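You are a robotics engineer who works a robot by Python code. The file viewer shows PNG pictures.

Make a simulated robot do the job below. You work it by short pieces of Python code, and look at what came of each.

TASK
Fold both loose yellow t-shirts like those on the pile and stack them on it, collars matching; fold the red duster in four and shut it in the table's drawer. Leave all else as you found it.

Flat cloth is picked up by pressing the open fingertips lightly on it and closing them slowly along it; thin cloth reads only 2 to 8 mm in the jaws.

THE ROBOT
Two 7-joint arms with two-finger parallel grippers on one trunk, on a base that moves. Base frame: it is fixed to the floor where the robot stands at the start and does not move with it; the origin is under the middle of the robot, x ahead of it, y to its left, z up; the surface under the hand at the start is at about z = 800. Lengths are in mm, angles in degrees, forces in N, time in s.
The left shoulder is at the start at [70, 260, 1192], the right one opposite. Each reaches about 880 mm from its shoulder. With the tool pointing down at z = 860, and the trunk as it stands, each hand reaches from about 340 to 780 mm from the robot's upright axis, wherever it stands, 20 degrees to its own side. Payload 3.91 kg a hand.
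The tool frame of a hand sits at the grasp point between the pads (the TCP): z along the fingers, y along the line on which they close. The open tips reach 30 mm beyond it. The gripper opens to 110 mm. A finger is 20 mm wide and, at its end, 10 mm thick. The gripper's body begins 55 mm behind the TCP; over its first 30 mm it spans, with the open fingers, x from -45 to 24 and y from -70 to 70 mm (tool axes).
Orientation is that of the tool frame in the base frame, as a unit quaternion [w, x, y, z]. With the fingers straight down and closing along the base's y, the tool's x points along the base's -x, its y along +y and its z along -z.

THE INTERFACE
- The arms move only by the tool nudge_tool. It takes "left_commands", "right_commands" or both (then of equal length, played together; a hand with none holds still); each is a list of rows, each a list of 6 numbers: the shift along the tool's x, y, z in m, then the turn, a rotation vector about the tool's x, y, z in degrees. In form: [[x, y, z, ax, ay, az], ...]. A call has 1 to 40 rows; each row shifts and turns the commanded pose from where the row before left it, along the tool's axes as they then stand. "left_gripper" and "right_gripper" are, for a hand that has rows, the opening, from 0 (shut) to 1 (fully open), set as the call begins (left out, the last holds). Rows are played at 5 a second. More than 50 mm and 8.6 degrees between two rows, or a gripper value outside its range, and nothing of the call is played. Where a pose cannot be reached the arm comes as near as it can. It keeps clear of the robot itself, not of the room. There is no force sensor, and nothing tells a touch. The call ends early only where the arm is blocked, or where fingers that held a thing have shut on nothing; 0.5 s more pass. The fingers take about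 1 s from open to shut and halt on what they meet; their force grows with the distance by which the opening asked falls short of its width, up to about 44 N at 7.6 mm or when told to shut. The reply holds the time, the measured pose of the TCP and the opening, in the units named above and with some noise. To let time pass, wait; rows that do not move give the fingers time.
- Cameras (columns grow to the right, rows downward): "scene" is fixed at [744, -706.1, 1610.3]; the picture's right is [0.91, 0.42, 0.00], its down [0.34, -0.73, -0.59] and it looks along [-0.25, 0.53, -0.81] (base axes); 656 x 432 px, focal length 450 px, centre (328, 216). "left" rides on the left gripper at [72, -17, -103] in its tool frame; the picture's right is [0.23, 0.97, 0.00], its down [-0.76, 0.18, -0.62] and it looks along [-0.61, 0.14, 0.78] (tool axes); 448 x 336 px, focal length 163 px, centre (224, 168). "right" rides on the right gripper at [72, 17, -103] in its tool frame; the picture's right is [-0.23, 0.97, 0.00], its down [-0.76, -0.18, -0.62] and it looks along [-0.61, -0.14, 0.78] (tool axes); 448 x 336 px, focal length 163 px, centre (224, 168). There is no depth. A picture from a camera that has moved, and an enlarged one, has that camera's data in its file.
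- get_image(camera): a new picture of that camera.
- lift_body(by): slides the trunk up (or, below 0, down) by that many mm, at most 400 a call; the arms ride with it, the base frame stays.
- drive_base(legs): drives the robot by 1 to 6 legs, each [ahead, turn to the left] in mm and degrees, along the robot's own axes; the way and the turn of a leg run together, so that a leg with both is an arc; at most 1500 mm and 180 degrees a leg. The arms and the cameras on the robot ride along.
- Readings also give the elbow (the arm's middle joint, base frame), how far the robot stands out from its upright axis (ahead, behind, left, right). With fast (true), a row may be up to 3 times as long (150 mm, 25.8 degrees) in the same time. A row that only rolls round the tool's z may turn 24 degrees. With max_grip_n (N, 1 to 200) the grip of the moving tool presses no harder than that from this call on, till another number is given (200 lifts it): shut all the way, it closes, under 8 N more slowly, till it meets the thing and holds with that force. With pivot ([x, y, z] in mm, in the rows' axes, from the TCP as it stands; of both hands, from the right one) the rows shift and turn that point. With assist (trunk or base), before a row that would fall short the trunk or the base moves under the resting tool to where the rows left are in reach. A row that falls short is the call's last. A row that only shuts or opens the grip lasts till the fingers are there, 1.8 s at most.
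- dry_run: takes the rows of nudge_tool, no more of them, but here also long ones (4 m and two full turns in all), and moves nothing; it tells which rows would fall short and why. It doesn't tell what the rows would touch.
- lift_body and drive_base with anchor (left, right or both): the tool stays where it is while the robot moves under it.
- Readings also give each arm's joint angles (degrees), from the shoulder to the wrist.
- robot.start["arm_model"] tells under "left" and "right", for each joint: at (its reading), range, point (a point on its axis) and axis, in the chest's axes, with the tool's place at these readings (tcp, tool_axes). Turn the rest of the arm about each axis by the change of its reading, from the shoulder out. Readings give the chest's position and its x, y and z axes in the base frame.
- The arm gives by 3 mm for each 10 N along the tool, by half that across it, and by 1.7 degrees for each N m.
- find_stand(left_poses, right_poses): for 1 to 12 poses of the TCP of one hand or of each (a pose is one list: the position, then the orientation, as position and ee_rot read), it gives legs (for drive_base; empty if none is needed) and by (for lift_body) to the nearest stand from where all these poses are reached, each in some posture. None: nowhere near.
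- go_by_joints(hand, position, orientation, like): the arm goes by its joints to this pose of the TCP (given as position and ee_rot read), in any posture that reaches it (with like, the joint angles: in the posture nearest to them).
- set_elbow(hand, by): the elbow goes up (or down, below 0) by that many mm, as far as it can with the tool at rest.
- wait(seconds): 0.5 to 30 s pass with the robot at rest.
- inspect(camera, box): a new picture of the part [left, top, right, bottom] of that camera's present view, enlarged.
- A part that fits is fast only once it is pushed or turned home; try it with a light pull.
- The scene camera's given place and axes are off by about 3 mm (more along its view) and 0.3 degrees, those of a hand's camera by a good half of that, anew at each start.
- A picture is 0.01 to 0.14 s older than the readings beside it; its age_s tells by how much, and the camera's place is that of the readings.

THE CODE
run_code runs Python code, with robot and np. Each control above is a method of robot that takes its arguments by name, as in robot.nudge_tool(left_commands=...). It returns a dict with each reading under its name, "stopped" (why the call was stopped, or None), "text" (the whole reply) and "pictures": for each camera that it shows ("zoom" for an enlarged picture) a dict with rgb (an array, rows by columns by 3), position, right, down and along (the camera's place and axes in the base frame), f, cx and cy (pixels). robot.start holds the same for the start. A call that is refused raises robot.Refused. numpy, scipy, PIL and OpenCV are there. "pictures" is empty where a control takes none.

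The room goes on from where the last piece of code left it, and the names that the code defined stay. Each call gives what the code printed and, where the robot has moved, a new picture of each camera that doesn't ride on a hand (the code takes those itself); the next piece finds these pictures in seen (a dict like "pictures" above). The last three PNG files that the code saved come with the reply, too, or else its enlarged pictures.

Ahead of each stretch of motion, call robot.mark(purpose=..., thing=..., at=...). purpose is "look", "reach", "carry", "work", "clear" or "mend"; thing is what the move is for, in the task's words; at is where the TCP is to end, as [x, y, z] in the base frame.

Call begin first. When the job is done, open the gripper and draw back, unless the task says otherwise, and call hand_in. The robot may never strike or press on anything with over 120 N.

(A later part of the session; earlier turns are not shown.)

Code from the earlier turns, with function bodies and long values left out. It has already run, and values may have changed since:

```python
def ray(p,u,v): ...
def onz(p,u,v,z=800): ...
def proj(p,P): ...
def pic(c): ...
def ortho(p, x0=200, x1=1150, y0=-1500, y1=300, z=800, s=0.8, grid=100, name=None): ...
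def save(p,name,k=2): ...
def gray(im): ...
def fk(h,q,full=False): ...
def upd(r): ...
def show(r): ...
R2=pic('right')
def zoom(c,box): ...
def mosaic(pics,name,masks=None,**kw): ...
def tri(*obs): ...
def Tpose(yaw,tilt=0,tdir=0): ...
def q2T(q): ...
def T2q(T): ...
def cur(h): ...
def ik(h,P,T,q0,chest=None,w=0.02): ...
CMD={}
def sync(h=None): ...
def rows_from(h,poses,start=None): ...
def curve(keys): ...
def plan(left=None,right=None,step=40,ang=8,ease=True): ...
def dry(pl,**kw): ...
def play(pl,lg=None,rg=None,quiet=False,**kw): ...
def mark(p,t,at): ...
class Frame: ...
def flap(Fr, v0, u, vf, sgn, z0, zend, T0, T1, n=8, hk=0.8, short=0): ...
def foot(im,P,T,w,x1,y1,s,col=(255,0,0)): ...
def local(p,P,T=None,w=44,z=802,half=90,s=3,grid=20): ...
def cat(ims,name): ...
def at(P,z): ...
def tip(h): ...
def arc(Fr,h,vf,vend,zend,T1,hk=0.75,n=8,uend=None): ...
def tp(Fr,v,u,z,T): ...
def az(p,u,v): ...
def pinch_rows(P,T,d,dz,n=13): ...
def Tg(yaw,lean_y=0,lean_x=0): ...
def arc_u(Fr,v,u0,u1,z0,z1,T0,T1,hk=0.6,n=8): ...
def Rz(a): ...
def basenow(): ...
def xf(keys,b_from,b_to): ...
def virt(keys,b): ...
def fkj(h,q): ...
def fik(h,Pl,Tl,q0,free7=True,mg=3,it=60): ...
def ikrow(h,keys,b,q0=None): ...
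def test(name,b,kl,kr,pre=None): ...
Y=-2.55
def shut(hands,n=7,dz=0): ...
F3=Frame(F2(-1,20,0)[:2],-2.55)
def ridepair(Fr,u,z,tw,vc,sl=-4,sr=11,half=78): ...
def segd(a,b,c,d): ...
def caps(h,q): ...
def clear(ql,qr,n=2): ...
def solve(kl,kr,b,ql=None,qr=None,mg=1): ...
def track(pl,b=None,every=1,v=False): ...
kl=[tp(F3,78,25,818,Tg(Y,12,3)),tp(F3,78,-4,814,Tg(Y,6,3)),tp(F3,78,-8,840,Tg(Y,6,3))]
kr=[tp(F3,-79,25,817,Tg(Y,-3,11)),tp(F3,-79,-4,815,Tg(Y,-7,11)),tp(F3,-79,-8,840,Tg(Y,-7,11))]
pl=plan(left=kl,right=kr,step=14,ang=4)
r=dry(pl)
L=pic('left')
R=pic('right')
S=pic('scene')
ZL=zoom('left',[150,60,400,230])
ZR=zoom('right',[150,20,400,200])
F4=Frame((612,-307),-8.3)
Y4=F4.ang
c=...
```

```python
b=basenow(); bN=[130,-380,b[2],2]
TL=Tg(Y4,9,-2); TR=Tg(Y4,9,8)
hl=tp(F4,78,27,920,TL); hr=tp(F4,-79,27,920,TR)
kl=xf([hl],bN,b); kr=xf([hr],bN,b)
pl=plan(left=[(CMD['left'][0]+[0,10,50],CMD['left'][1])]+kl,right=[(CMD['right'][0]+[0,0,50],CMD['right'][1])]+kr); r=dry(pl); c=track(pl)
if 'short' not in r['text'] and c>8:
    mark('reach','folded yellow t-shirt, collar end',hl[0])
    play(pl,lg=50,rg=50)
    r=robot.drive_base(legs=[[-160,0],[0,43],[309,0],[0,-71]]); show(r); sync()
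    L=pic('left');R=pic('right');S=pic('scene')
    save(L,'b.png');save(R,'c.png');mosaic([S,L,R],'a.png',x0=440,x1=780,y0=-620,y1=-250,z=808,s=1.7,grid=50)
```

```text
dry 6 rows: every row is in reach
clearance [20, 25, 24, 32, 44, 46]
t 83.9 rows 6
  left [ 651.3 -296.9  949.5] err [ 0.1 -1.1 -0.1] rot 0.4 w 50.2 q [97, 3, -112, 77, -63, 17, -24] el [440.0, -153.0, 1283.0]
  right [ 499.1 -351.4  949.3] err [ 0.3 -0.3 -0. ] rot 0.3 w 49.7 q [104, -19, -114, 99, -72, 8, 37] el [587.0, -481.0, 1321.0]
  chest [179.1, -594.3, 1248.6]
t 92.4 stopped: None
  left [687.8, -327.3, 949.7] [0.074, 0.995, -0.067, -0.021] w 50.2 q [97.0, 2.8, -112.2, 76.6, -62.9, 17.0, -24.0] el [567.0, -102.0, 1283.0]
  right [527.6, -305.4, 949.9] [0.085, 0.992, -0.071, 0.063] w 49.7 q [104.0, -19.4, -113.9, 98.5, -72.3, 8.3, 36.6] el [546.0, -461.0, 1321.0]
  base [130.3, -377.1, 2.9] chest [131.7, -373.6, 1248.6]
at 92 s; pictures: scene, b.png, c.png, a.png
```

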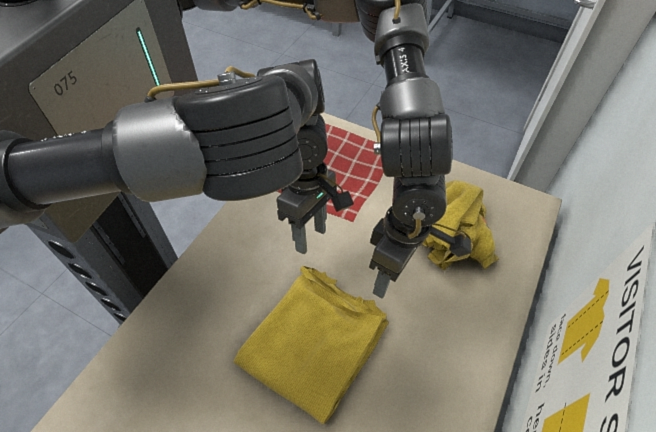

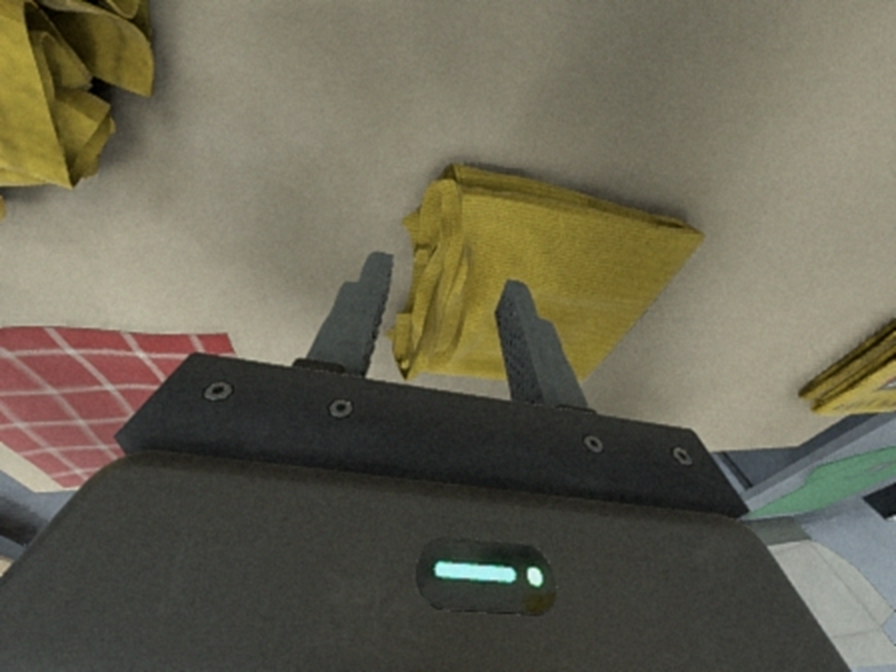

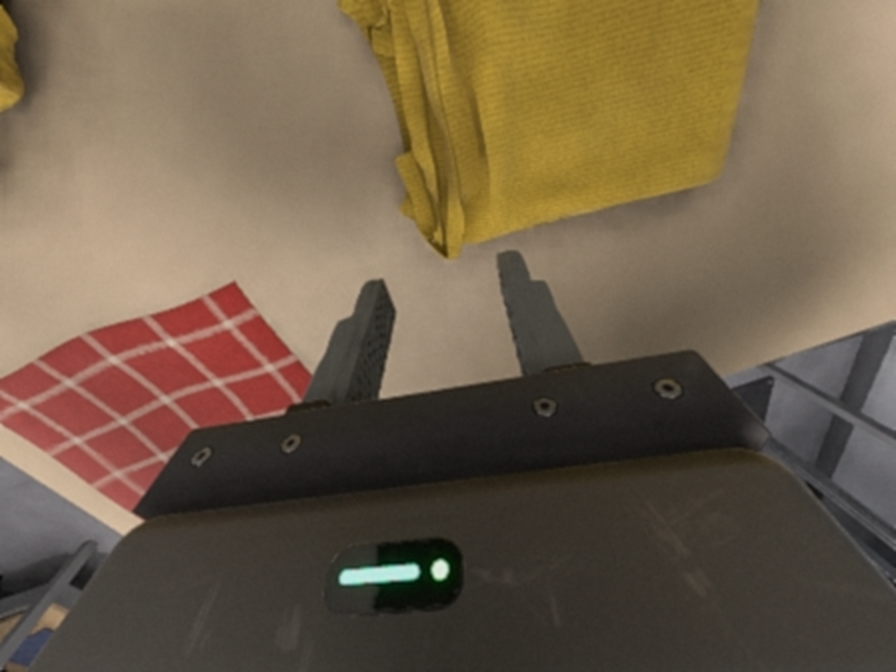

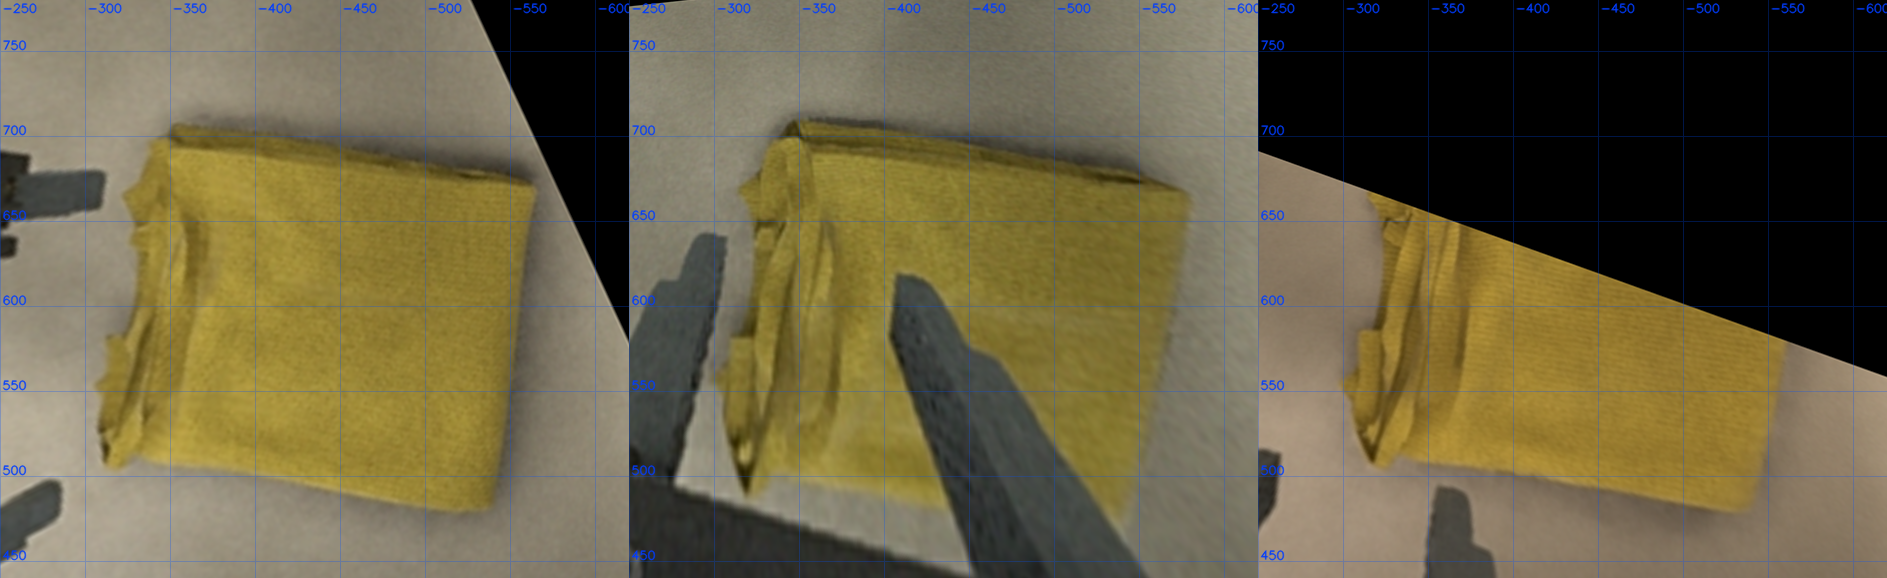

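```python
def pinch_pose(Fr,v,u_in,z_in,w,T,sg):
    """pose whose inner finger's inner tip edge is at (v,u_in,z_in); sg=+1 if the inner finger is on the tool's +y side"""
    c=Fr(v,u_in,z_in)-sg*(w/2)*T[:,1]
    return (c-30*T[:,2],T)
def steps(Fr,v,u_in,z_in,yaw,lx,sg,ws,tilts): return [pinch_pose(Fr,v,u_in,z_in,w,Tg(yaw,sg*t,lx),sg) for w,t in zip(ws,tilts)]
WS=[52,40,28,16]; TI=[8.5,10,11.5,12]
sl_=steps(F4,76,55,807.6,Y4,-2,1,WS,TI); sr_=steps(F4,-77,54,808,Y4,7,1,WS,TI)
print([ (k[0]+30*k[1][:,2]-(w/2+5)*k[1][:,1]).round(1) for k,w in zip(sl_,WS)])
up=lambda k,dz:(k[0]+[0,0,dz],k[1])
pl=plan(left=[up(sl_[0],25)]+sl_,right=[up(sr_[0],25)]+sr_,step=15); r=dry(pl); c=track(pl)
if 'short' not in r['text'] and c>8:
    mark('reach','folded yellow t-shirt, collar end',sl_[0][0])
    play(plan(left=[up(sl_[0],25)],right=[up(sr_[0],25)],step=30),lg=52,rg=52)
    L=pic('left');R=pic('right');cat([local(L,sl_[0][0],sl_[0][1],52,808),local(R,sr_[0][0],sr_[0][1],52,808)],'a.png')
    ZL=zoom('left',[150,60,330,200]);ZR=zoom('right',[150,40,330,200]);save(ZL,'b.png');save(ZR,'c.png')
```

```text
[array([ 687.1, -316.6,  799.2]), array([ 685.4, -328.5,  799.8]), array([ 683.7, -340.4,  801. ]), array([ 682.1, -352. ,  803.2])]
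dry 10 rows: every row is in reach
clearance [44, 43, 42, 41, 40, 39, 37, 35, 36, 36]
t 93.9 rows 5
  left [ 684.7 -342.4  858.8] err [0.2 0.3 0.4] rot 0.2 w 50.2 q [87, -2, -116, 68, -58, 13, -28] el [567.0, -130.0, 1219.0]
  right [ 529.1 -319.   858.3] err [-0.1  0.  -0.3] rot 0.2 w 52.9 q [92, -19, -122, 93, -69, -1, 33] el [556.0, -466.0, 1245.0]
  chest [131.7, -373.4, 1249.7]
at 94 s; pictures: scene, a.png, b.png, c.png
```

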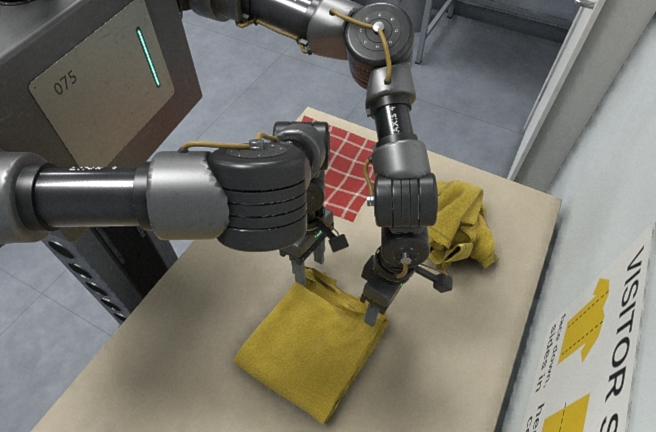

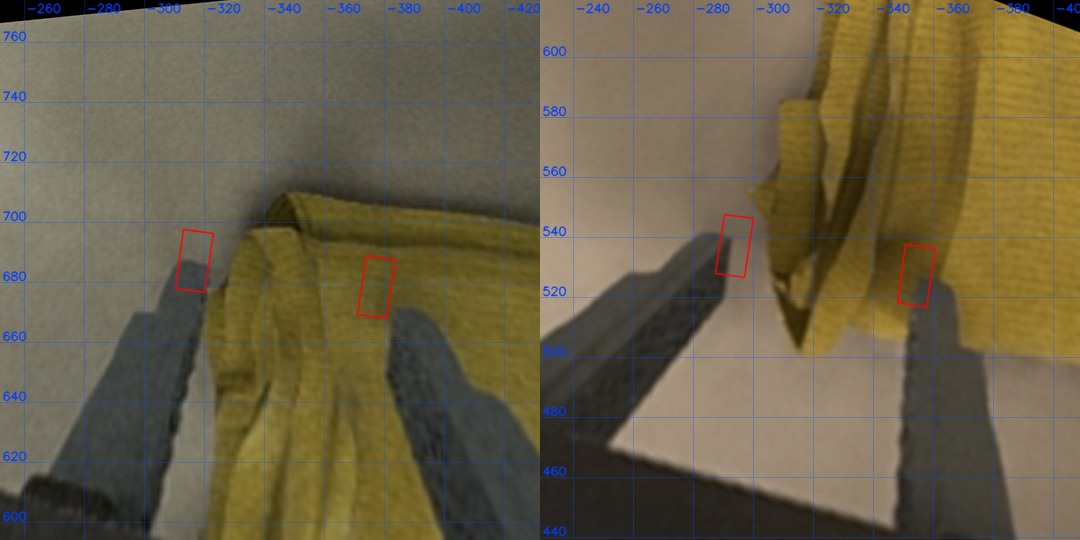

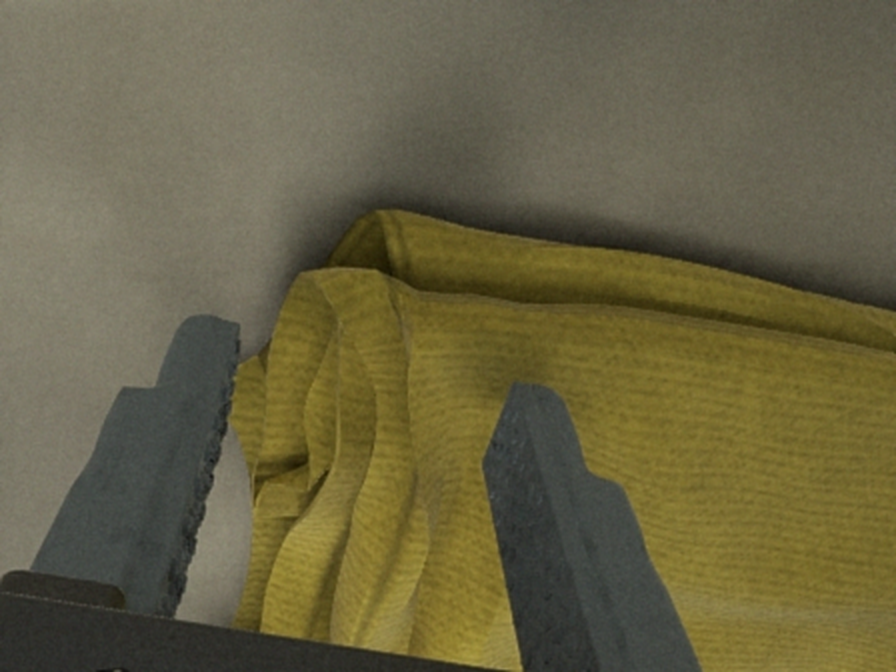

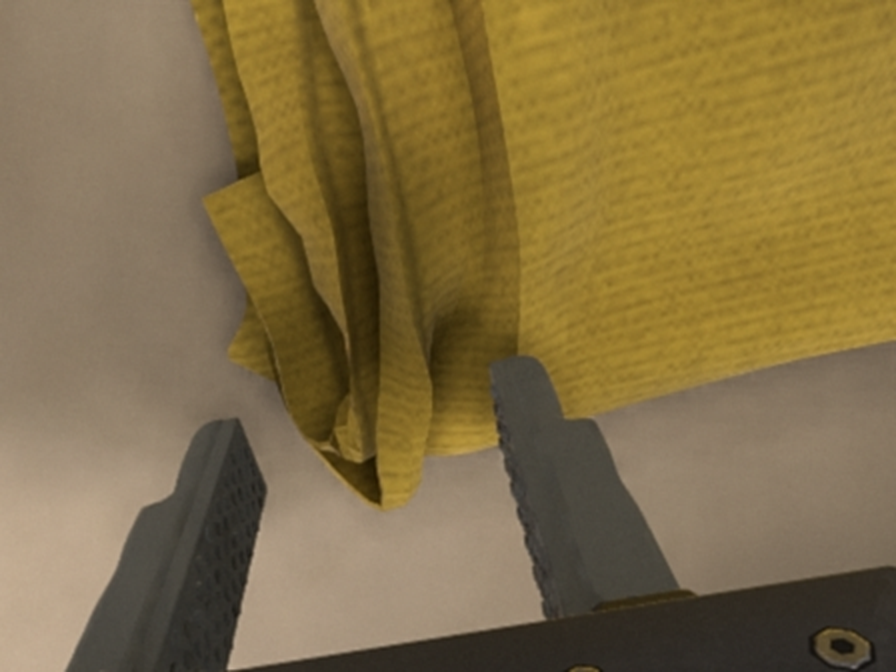

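```python
sync()
sl_=steps(F4,76,54,807.0,Y4,-2,1,[50,39,28,17],TI); sr_=steps(F4,-77,54,807.6,Y4,7,1,[53,41,29,17],TI)
play(plan(left=[sl_[0]],right=[sr_[0]],step=10))
mark('work','folded yellow t-shirt, pinch collar end',sl_[-1][0])
for i,(a,b_) in enumerate([(39,41),(28,29),(17,17)]):
    r=play({'left':[sl_[i+1]],'right':[sr_[i+1]]},lg=a,rg=b_,max_grip_n=200)
ZL=zoom('left',[150,60,330,200]);ZR=zoom('right',[150,40,330,200]);save(ZL,'b.png');save(ZR,'c.png')
```

```text
t 95.0 rows 4
  left [ 684.3 -342.8  835.2] err [-0.2 -0.1  2.2] rot 0.2 w 50.5 q [85, -3, -118, 64, -56, 13, -30] el [564.0, -139.0, 1202.0]
  right [ 529.1 -318.6  835.8] err [-0.2 -0.1  2.6] rot 0.3 w 52.9 q [87, -18, -121, 90, -70, -5, 30] el [556.0, -470.0, 1216.0]
  chest [130.7, -373.9, 1250.9]
t 96.0 rows 1
  left [ 683.4 -345.8  835. ] err [-0.4  1.6  1.9] rot 0.3 w 39.4 q [84, -2, -117, 64, -56, 13, -30] el [564.0, -136.0, 1200.0]
  right [ 528.7 -321.   835.7] err [0.2 2.7 2.3] rot 0.4 w 41.0 q [87, -19, -121, 89, -72, -4, 30] el [555.0, -467.0, 1216.0]
  chest [130.7, -372.4, 1250.3]
t 96.9 rows 1
  left [ 682.8 -351.9  834.9] err [-0.4  0.1  1.3] rot 0.3 w 27.3 q [84, -2, -117, 65, -54, 12, -30] el [564.0, -132.0, 1197.0]
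  right [ 527.3 -329.3  835.3] err [-0.4 -0.4  1.4] rot 0.2 w 28.1 q [87, -19, -122, 89, -73, -3, 30] el [554.0, -466.0, 1214.9]
  chest [130.9, -373.4, 1250.2]
t 97.9 rows 1
  left [ 681.6 -357.3  836. ] err [-0.9 -0.2  1.4] rot 0.0 w 15.4 q [84, -2, -116, 65, -54, 13, -30] el [564.0, -135.0, 1197.0]
  right [ 526.2 -334.2  835.9] err [-0.6  0.2  0.9] rot 0.5 w 15.9 q [87, -19, -122, 90, -73, -3, 31] el [555.0, -466.0, 1216.0]
  chest [131.0, -373.1, 1250.2]
at 98 s; pictures: scene, b.png, c.png
```

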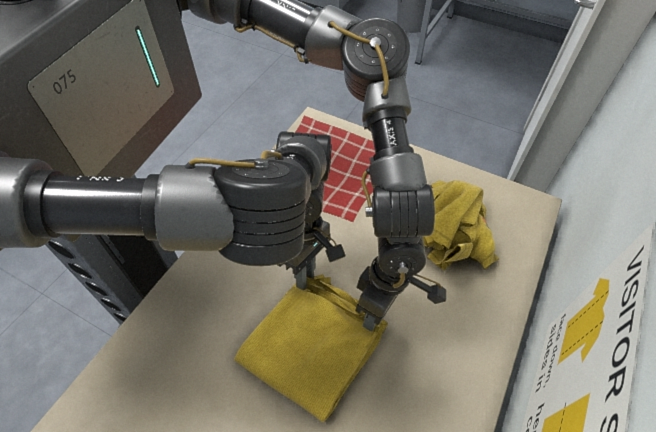

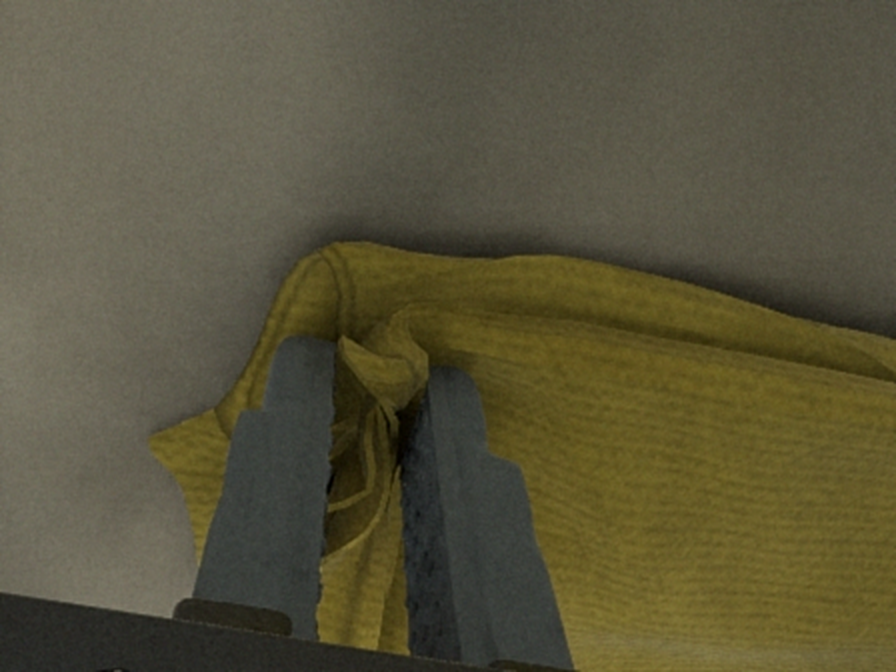

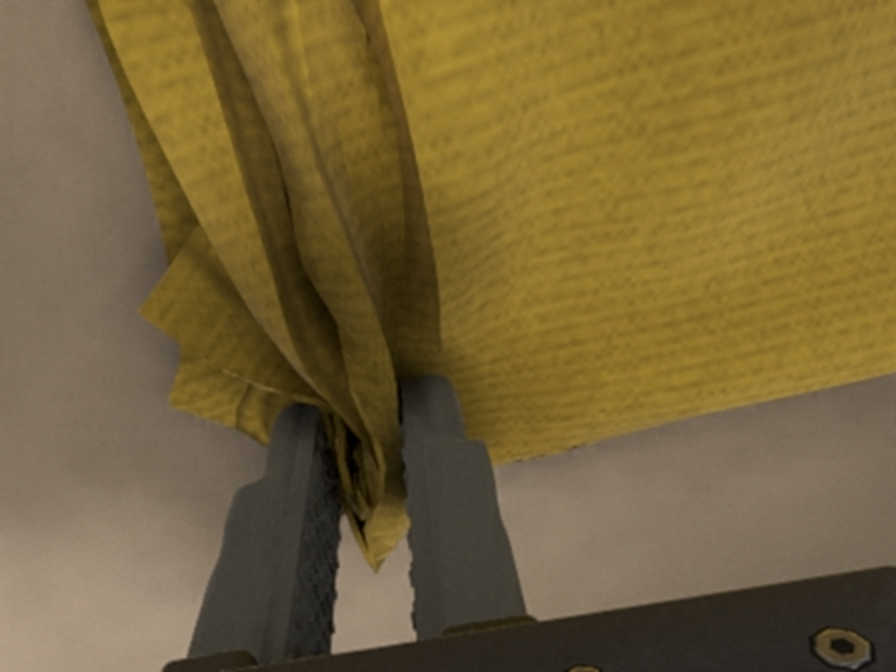

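```python
L=pic('left');S=pic('scene')
uv=proj(L,tip('right')); print(uv)
z=zoom('left',[uv[0]-40,uv[1]-30,uv[0]+40,uv[1]+30]); save(z,'a.png',2)
z=zoom('scene',[280,245,400,345]); save(z,'b.png',1.6)
R=pic('right'); uv=proj(R,tip('left')); print(uv); save(R,'c.png',2)
```

```text
[200.31703575 225.41649612]
[ 137.96791361 -158.30581291]
at 98 s; pictures: a.png, b.png, c.png
```

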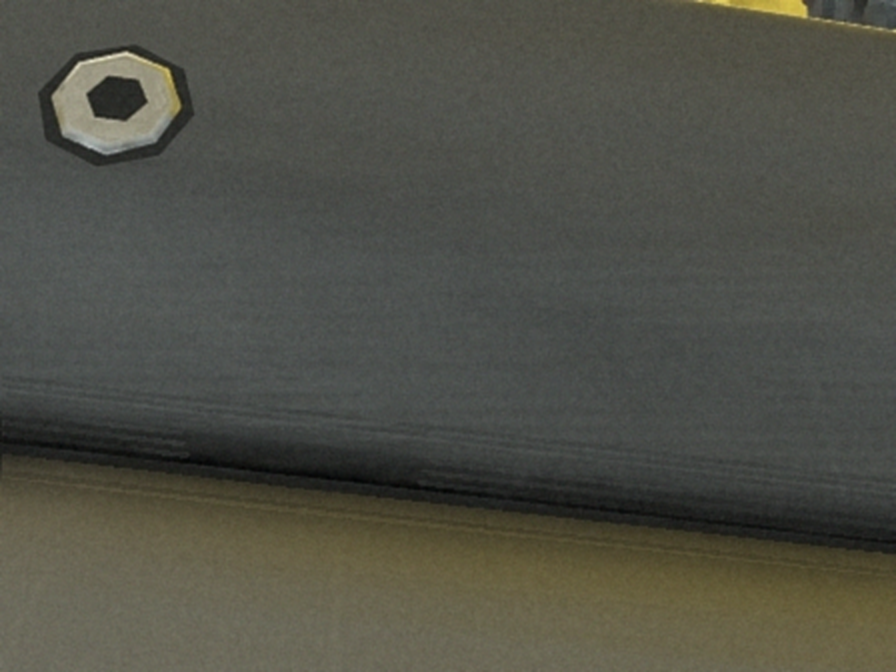

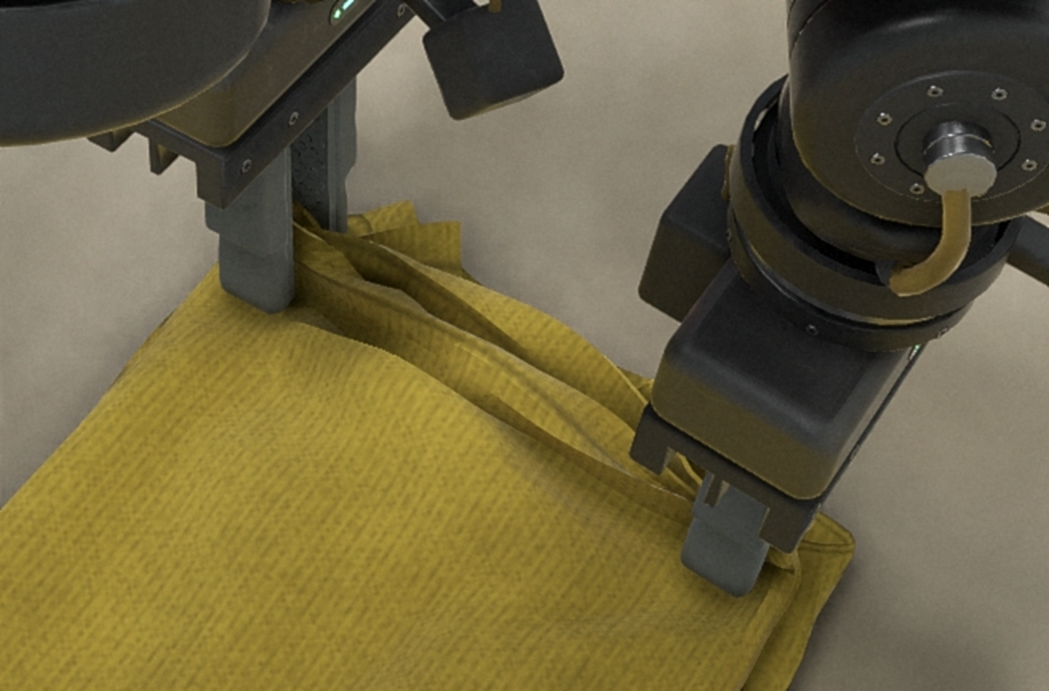

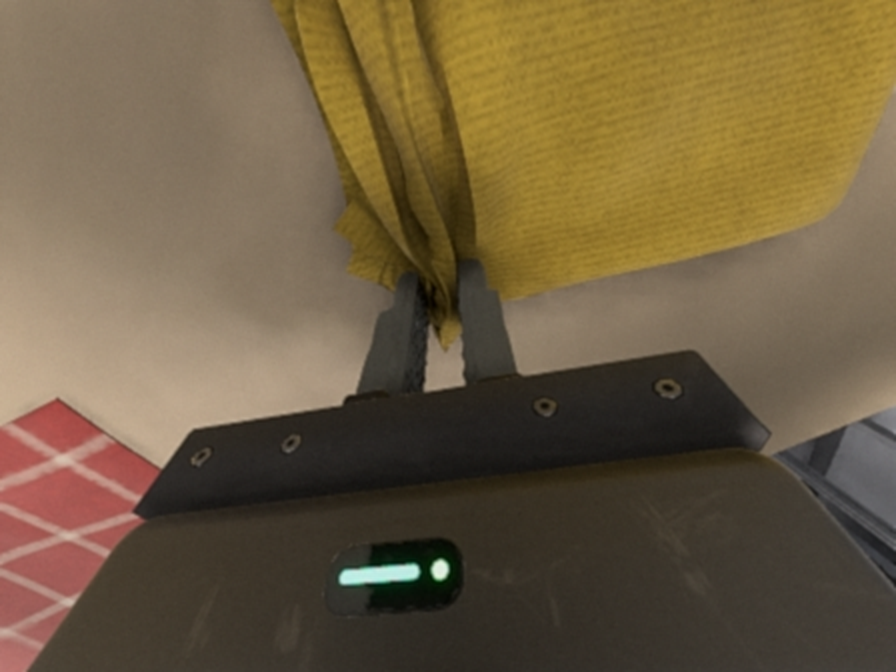

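```python
sync()
def outer_pose(Fr,v,u_out,z_out,w,T,sg):
    """pose whose outer finger has its inner face at u_out and its lowest (outer) edge at height z_out"""
    c=Fr(v,u_out,0)+sg*(w/2)*T[:,1]; lowest=c-sg*(w/2+10)*T[:,1]; c=c+[0,0,z_out-lowest[2]]
    return (c-30*T[:,2],T)
pL=outer_pose(F4,86,15,798.0,50,Tg(Y4,13,-1),1); pR=outer_pose(F4,-87,13,798.4,50,Tg(Y4,13,4),1)
print(pL[0],pR[0])
kl=[up(CMD['left'],9),up(pL,11),pL]; kr=[up(CMD['right'],9),up(pR,11),pR]
pl=plan(left=kl,right=kr,step=8); r=dry(pl); c=track(pl)
if 'short' not in r['text'] and c>8:
    mark('mend','folded yellow t-shirt, collar end',pL[0])
    play(plan(left=[up(CMD['left'],9)],right=[up(CMD['right'],9)],step=10),quiet=True)
    play(plan(left=[up(pL,12)],right=[up(pR,12)],step=8),lg=50,rg=50)
    L=pic('left');R=pic('right');cat([local(L,pL[0],pL[1],50,803),local(R,pR[0],pR[1],50,803)],'a.png')
    ZL=zoom('left',[150,60,330,200]);ZR=zoom('right',[150,40,330,200]);save(ZL,'b.png');save(ZR,'c.png')
```

```text
[ 692.99358823 -351.77159381  835.09873767] [ 519.08652221 -324.38012642  835.41400442]
dry 6 rows: every row is in reach
clearance [34, 34, 35, 34, 33, 32]
t 100.2 rows 2
  left [ 693.3 -351.6  845.3] err [ 0.3  0.2 -1.8] rot 0.1 w 50.2 q [85, -1, -116, 65, -54, 14, -31] el [565.0, -128.0, 1203.0]
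  right [ 520.1 -324.   847.1] err [ 1.   0.4 -0.3] rot 0.3 w 49.7 q [88, -19, -120, 88, -74, 2, 29] el [554.0, -463.0, 1221.0]
  chest [131.6, -373.3, 1250.3]
at 100 s; pictures: scene, a.png, b.png, c.png
```

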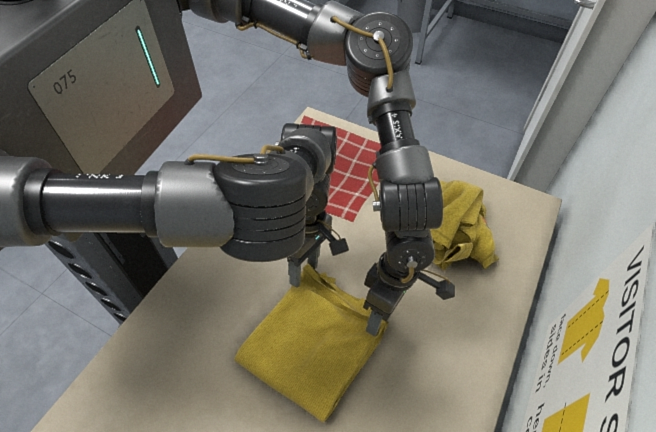

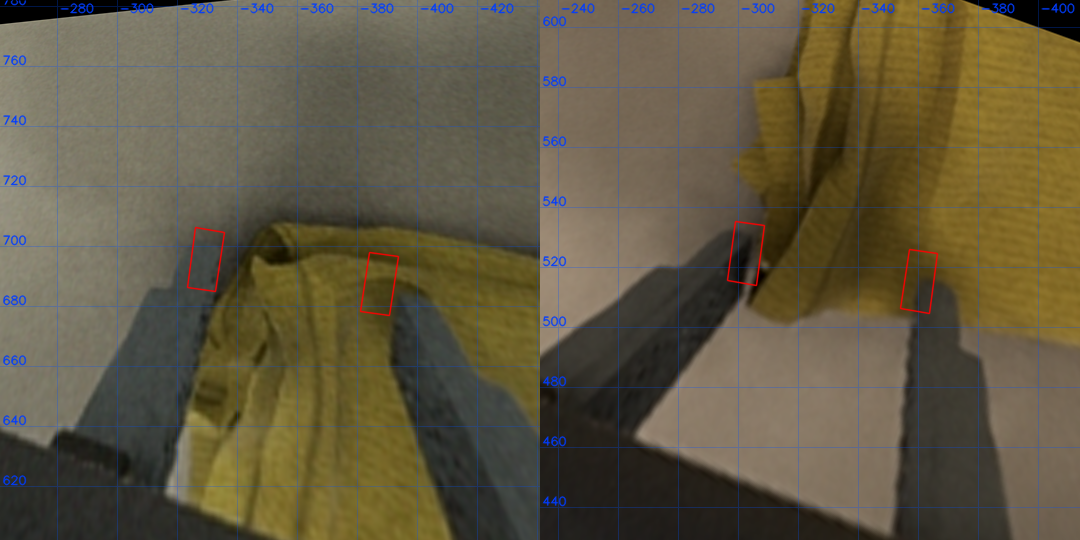

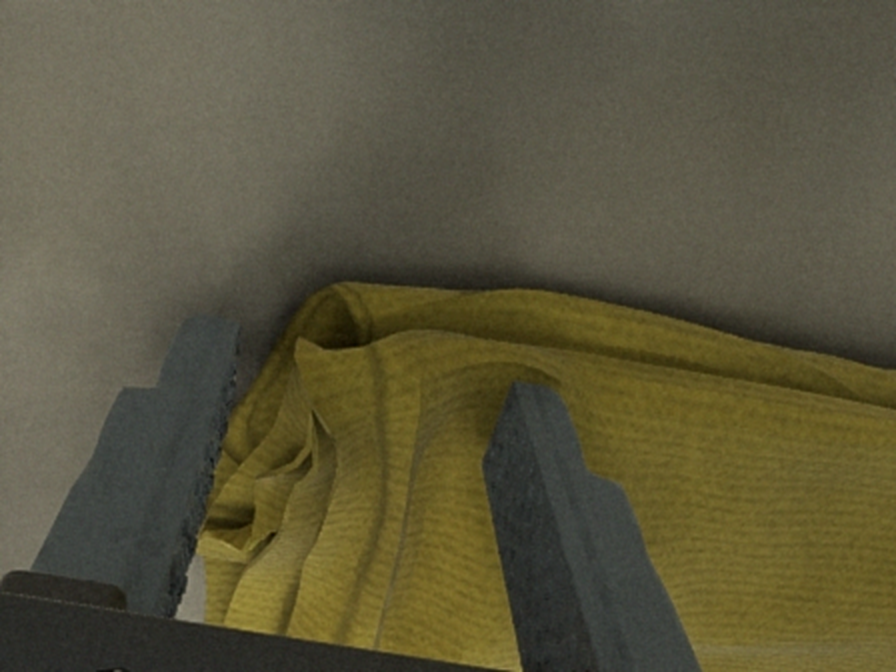

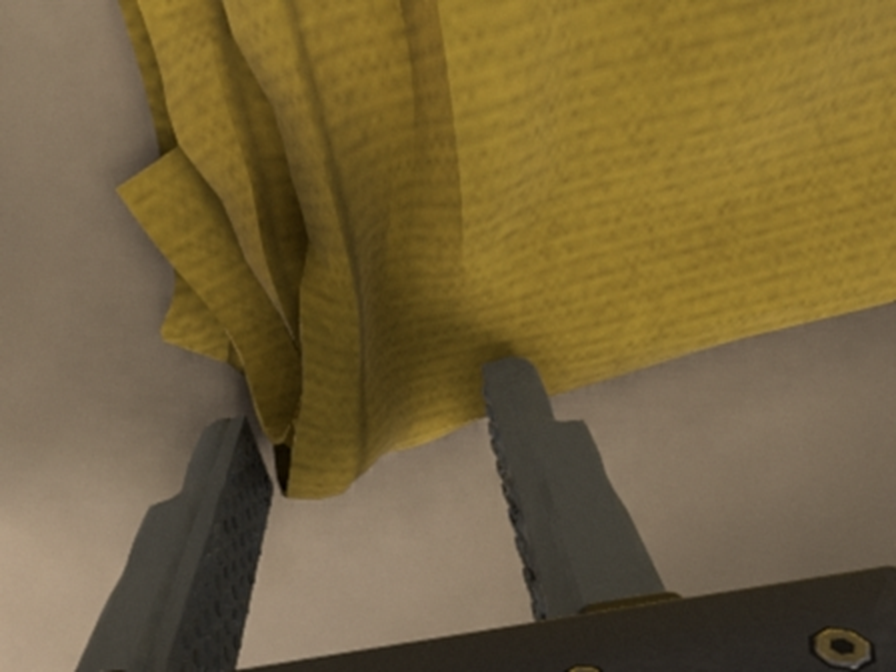

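```python
sync()
pL=outer_pose(F4,84,16,797.5,50,Tg(Y4,13,-1),1); pR=outer_pose(F4,-85,14,798.0,50,Tg(Y4,13,4),1)
mark('mend','folded yellow t-shirt, pinch collar end',pL[0])
play(plan(left=[pL],right=[pR],step=7))
shut(['left','right'],n=7.5)
ZL=zoom('left',[150,60,330,200]);ZR=zoom('right',[150,40,330,200]);save(ZL,'b.png');save(ZR,'c.png')
z=zoom('scene',[230,245,400,432]); save(z,'a.png',1.6)
```

```text
t 100.9 rows 2
  left [ 692.1 -352.   837.3] err [1.2 0.5 2.7] rot 0.4 w 50.2 q [84, -2, -116, 64, -53, 13, -31] el [564.0, -130.0, 1197.0]
  right [ 520.9 -325.4  837.6] err [-0.   0.3  2.6] rot 0.4 w 49.4 q [86, -19, -121, 87, -73, 1, 28] el [553.0, -464.0, 1214.0]
  chest [130.5, -373.4, 1250.7]
t 104.3 rows 1
  left [ 690.9 -352.9  836.4] err [ 0.  -0.4  1.8] rot 0.3 w 11.1 q [84, -1, -116, 64, -53, 13, -31] el [564.0, -128.0, 1195.0]
  right [ 520.5 -326.3  836.2] err [-0.4 -0.6  1.2] rot 0.6 w 8.1 q [86, -20, -121, 87, -74, 1, 29] el [552.0, -461.0, 1212.0]
  chest [130.7, -373.4, 1250.4]
at 105 s; pictures: scene, b.png, c.png, a.png
```

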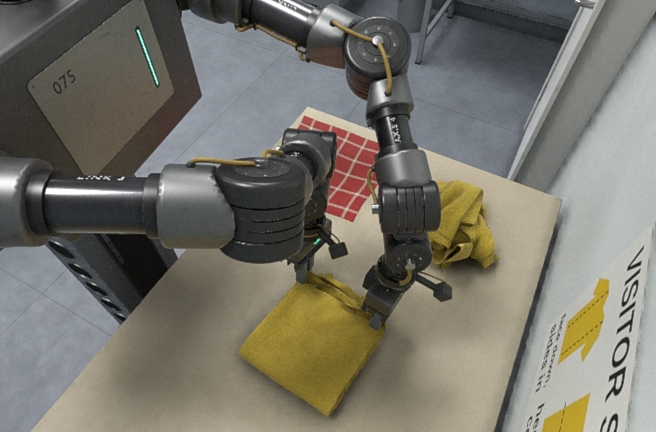

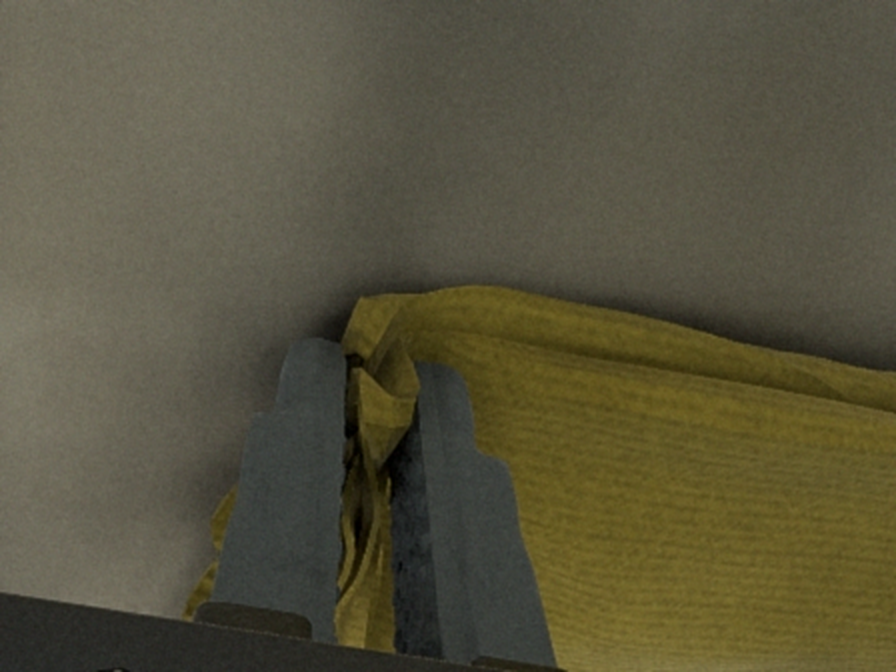

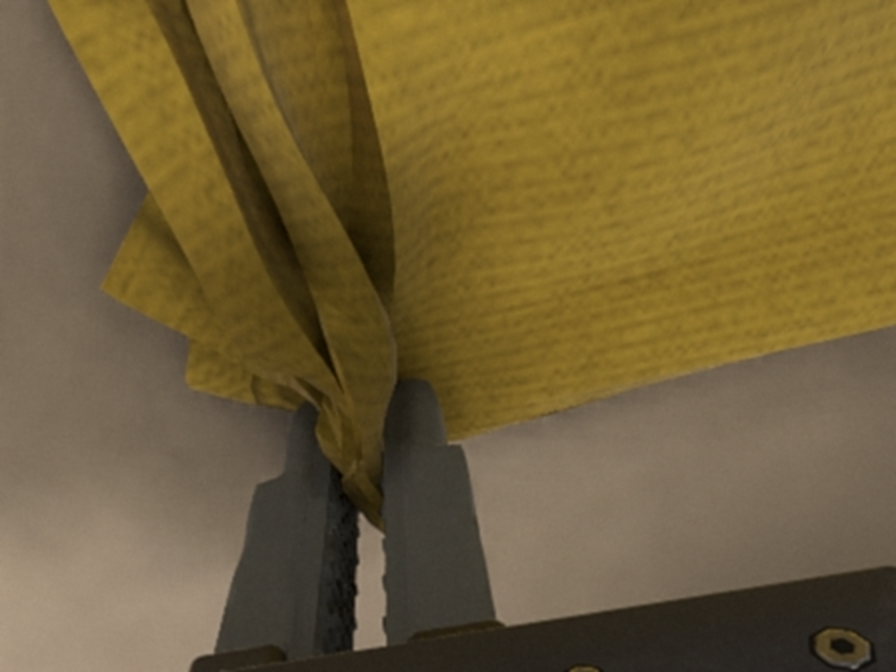

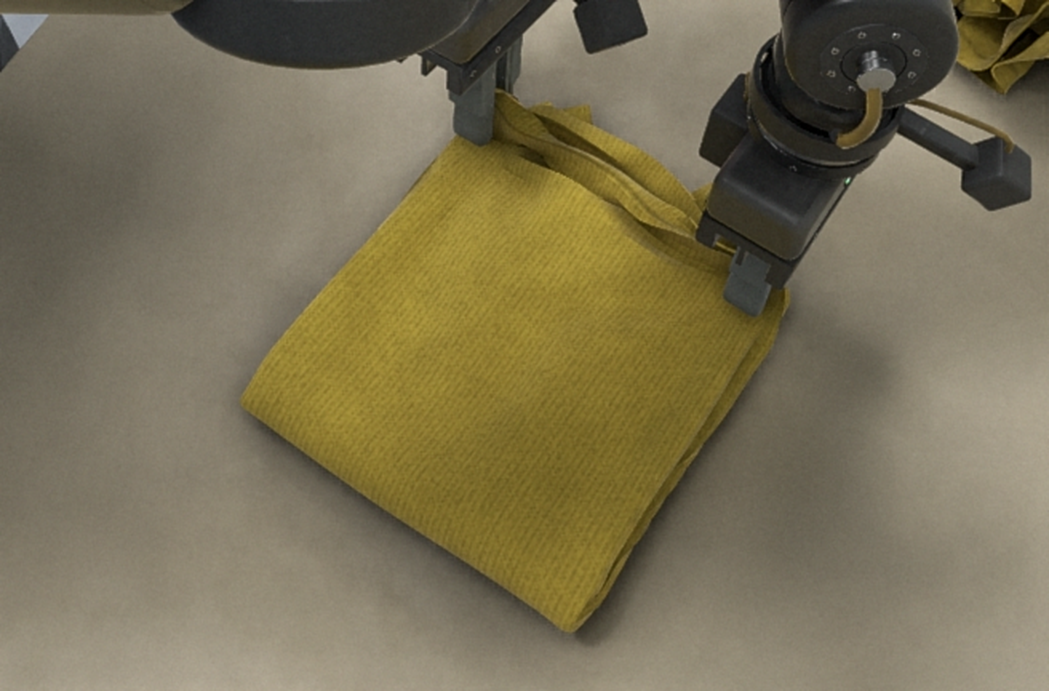

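```python
mark('carry','folded yellow t-shirt',CMD['left'][0]+[0,-10,40])
vL,uL=F4.inv(tip('left')); vR,uR=F4.inv(tip('right')); print(vL,uL,vR,uR)
pl=plan(left=[tp(F4,vL,uL+6,842,Tg(Y4,8,-1))],right=[tp(F4,vR,uR+6,842,Tg(Y4,8,4))],step=12)
play(pl,lg=0,rg=0,max_grip_n=25)
ZL=zoom('left',[150,60,330,200]);ZR=zoom('right',[150,40,330,200]);save(ZL,'b.png');save(ZR,'c.png')
z=zoom('scene',[230,225,400,432]); save(z,'a.png',1.6)
```

```text
84.1 40.4 -85.4 38.4
t 106.1 rows 5
  left [ 689.8 -361.2  871.6] err [ 0.2 -0.2 -0.1] rot 0.2 w 6.2 q [88, -4, -115, 65, -59, 13, -28] el [566.0, -149.0, 1225.0]
  right [ 519.4 -334.3  871.5] err [-0.2 -0.1 -0.1] rot 0.3 w 6.8 q [90, -14, -116, 98, -73, -2, 33] el [569.0, -496.0, 1239.0]
  chest [131.7, -373.2, 1250.3]
at 107 s; pictures: scene, b.png, c.png, a.png
```

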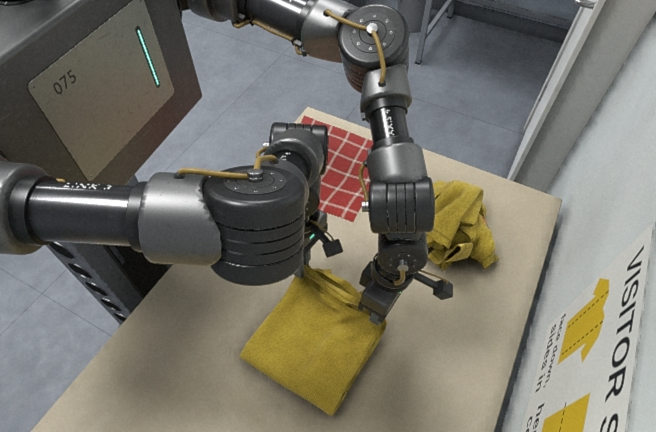

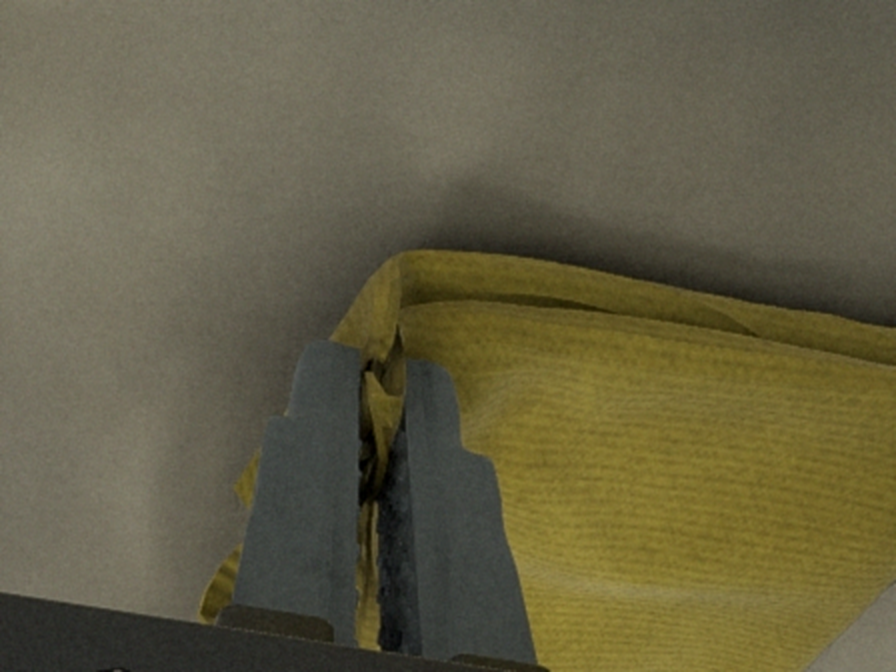

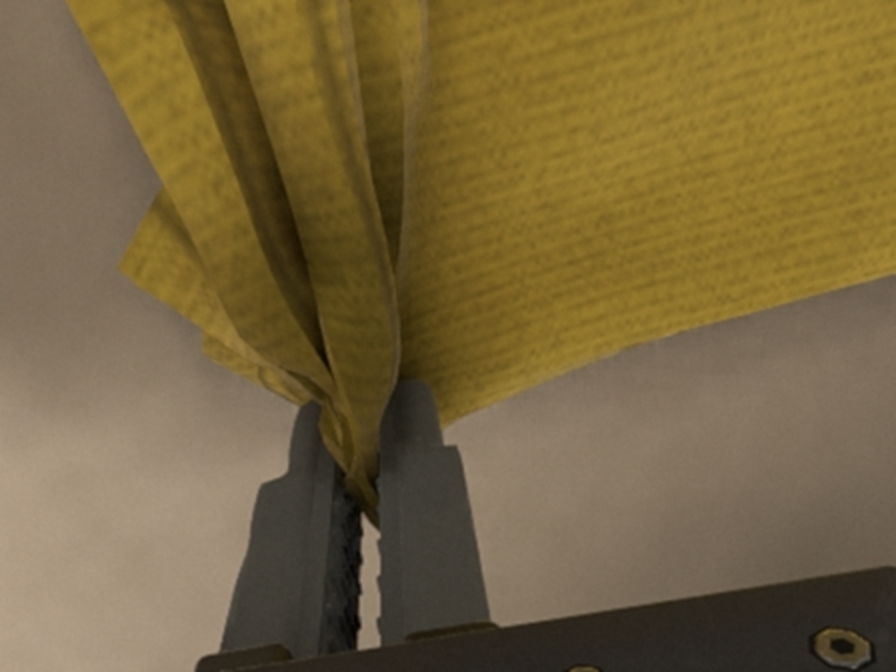

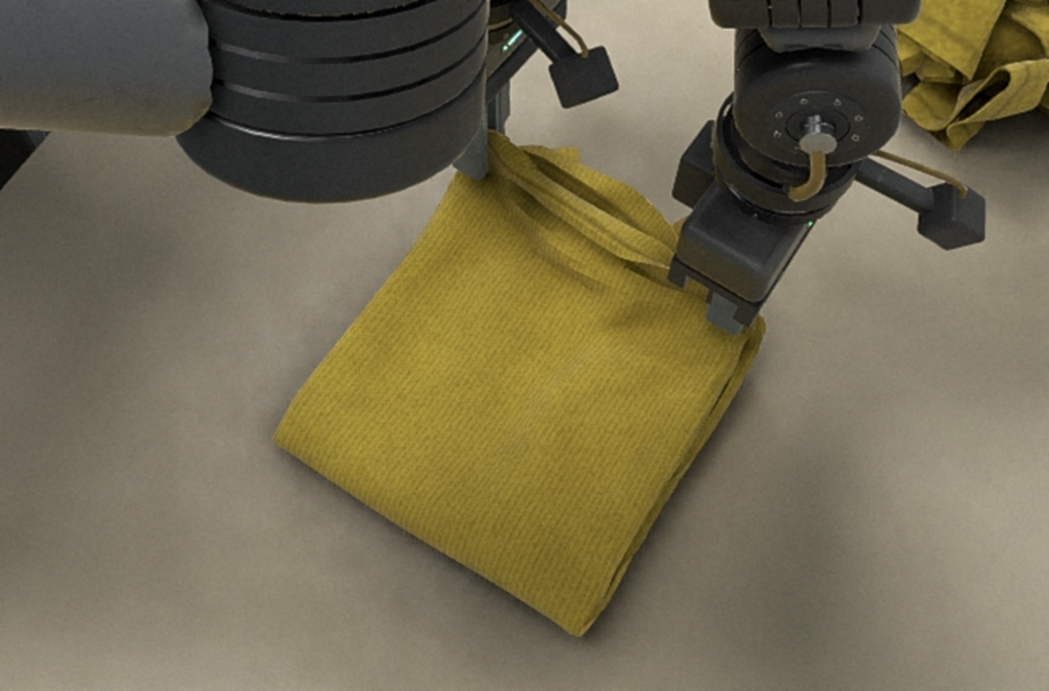

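```python
for zz in [803,815,825,835]: print(zz,onz(ZR,203/2,357/2,zz).round())
print('on table would be at',proj(ZR,[555,-295,803])*2)
z2=zoom('scene',[295,255,355,300]); save(z2,'a.png',1.6)
print(tri((ZR,203/2,357/2),(z,578/1.6,148/1.6)))
```

```text
803 [ 540. -304.  803.]
815 [ 543. -307.  815.]
825 [ 546. -309.  825.]
835 [ 548. -312.  835.]
on table would be at [141.23639138 318.41856237]
(array([ 562.6, -318.3,  856.5]), array([9., 9.]))
at 107 s; pictures: a.png
```

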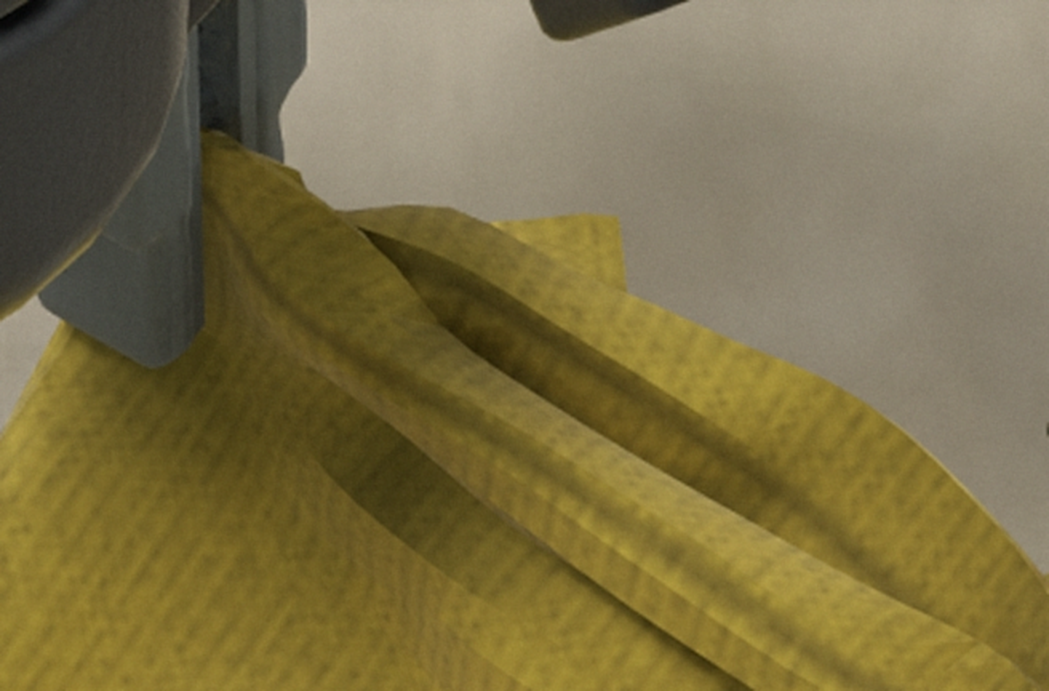

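```python
print('floor lines R2',[onz(R2,u/2,v/2,0).round() for u,v in [(0,48),(100,185),(200,312),(310,292),(0,75),(140,265),(0,297),(5,500)]])
b=basenow(); bP=[62,-831,b[2],-20]
FP=Frame((638,-1047),88.5)
def pair(c,z,yaw,half=84.7,ly=0,sl=-2,sr=6):
    a=np.radians(yaw); d=np.array([np.cos(a),np.sin(a),0]); c=np.array([c[0],c[1],z],float)
    TLh=Tg(yaw,ly,sl);TRh=Tg(yaw,ly,sr)
    return (c+half*d-30*TLh[:,2],TLh),(c-half*d-30*TRh[:,2],TRh)
print(np.linalg.norm(tip('left')-tip('right')))
st=pair((425,-1041),1075,88.5)
stv=[xf([k],bP,b)[0] for k in st]; print(stv[0][0],stv[1][0])
cm=(stv[0][0]+stv[1][0])/2
ks=[pair((598,-400),930,Y4,ly=3),pair((595,-425),1030,Y4+3),pair((585,-425),1070,Y4+35),pair((570,-425),1075,Y4+75),stv]
pl=plan(left=[k[0] for k in ks],right=[k[1] for k in ks],step=30,ang=6); r=dry(pl); c=track(pl,v=False)
lay=[pair((425,-1041),1035,88.5),pair((520,-1044),900,88.5,ly=-5),pair((590,-1046),858,88.5,ly=-15),pair((640,-1047),862,88.5,ly=-5)]
pl2=plan(left=[k[0] for k in ks]+virt([k[0] for k in lay],bP),right=[k[1] for k in ks]+virt([k[1] for k in lay],bP),step=30,ang=6); r=dry(pl2); track(pl2,every=3,v=True)
```

```text
floor lines R2 [array([   56., -2081.,     0.]), array([  384., -2127.,     0.]), array([  881., -2165.,     0.]), array([  909., -1676.,     0.]), array([   97., -2139.,     0.]), array([  645., -2232.,     0.]), array([  618., -2889.,     0.]), array([ 1931., -4726.,     0.])]
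169.51179899936167
[ 516.57896716 -346.40617734 1104.98172481] [ 579.56053459 -508.16007711 1104.83565686]
dry 28 rows: every row is in reach
clearance [31, 32, 32, 33, 34, 34, 34, 36, 45, 48, 48, 50, 53, 54, 55, 56, 57, 58, 56, 52, 47, 43, 41, 40, 41, 44, 49, 53]
dry 39 rows: every row is in reach
0 0.5 0.5 (31, 'fore', 'fore') [89, -6, -115, 65, -61, 14, -27] [92, -12, -115, 101, -73, -3, 34]
3 0.4 0.2 (33, 'fore', 'fore') [97, -14, -113, 61, -69, 21, -24] [101, -3, -108, 120, -75, -2, 42]
6 0.2 0.0 (33, 'fore', 'wrist') [107, -19, -112, 55, -77, 30, -24] [111, 5, -99, 129, -76, 7, 43]
9 0.2 0.4 (48, 'hand', 'cam') [109, -16, -105, 59, -83, 28, -9] [115, 12, -96, 134, -75, 12, 26]
12 0.1 0.4 (53, 'hand', 'cam') [110, -8, -101, 71, -83, 25, 14] [116, 18, -94, 138, -74, 14, 6]
15 0.0 0.4 (56, 'hand', 'cam') [110, -2, -98, 83, -83, 23, 38] [116, 24, -94, 138, -75, 15, -17]
18 0.4 0.4 (56, 'hand', 'cam') [110, 2, -94, 94, -83, 20, 64] [115, 28, -95, 135, -75, 16, -42]
21 0.3 0.3 (42, 'hand', 'cam') [110, 4, -91, 105, -83, 19, 91] [114, 29, -95, 129, -76, 18, -67]
24 0.3 0.3 (51, 'body', 'cam') [109, 4, -88, 115, -83, 18, 120] [113, 29, -97, 123, -76, 20, -91]
27 0.1 0.2 (53, 'hand', 'cam') [106, 3, -89, 118, -82, 13, 135] [110, 29, -99, 121, -75, 16, -105]
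30 0.1 0.1 (53, 'hand', 'cam') [97, 6, -97, 109, -79, 5, 122] [101, 24, -105, 108, -73, 11, -115]
33 0.1 0.2 (52, 'hand', 'cam') [90, 8, -102, 93, -74, 4, 104] [94, 15, -110, 85, -70, 13, -128]
36 0.2 0.5 (46, 'fore', 'fore') [87, 3, -109, 62, -72, 20, 78] [87, -12, -138, 30, -71, 50, -154]
clearance [31, 33, 33, 48, 53, 56, 56, 42, 51, 53, 53, 52, 46]
at 107 s; pictures: scene
```

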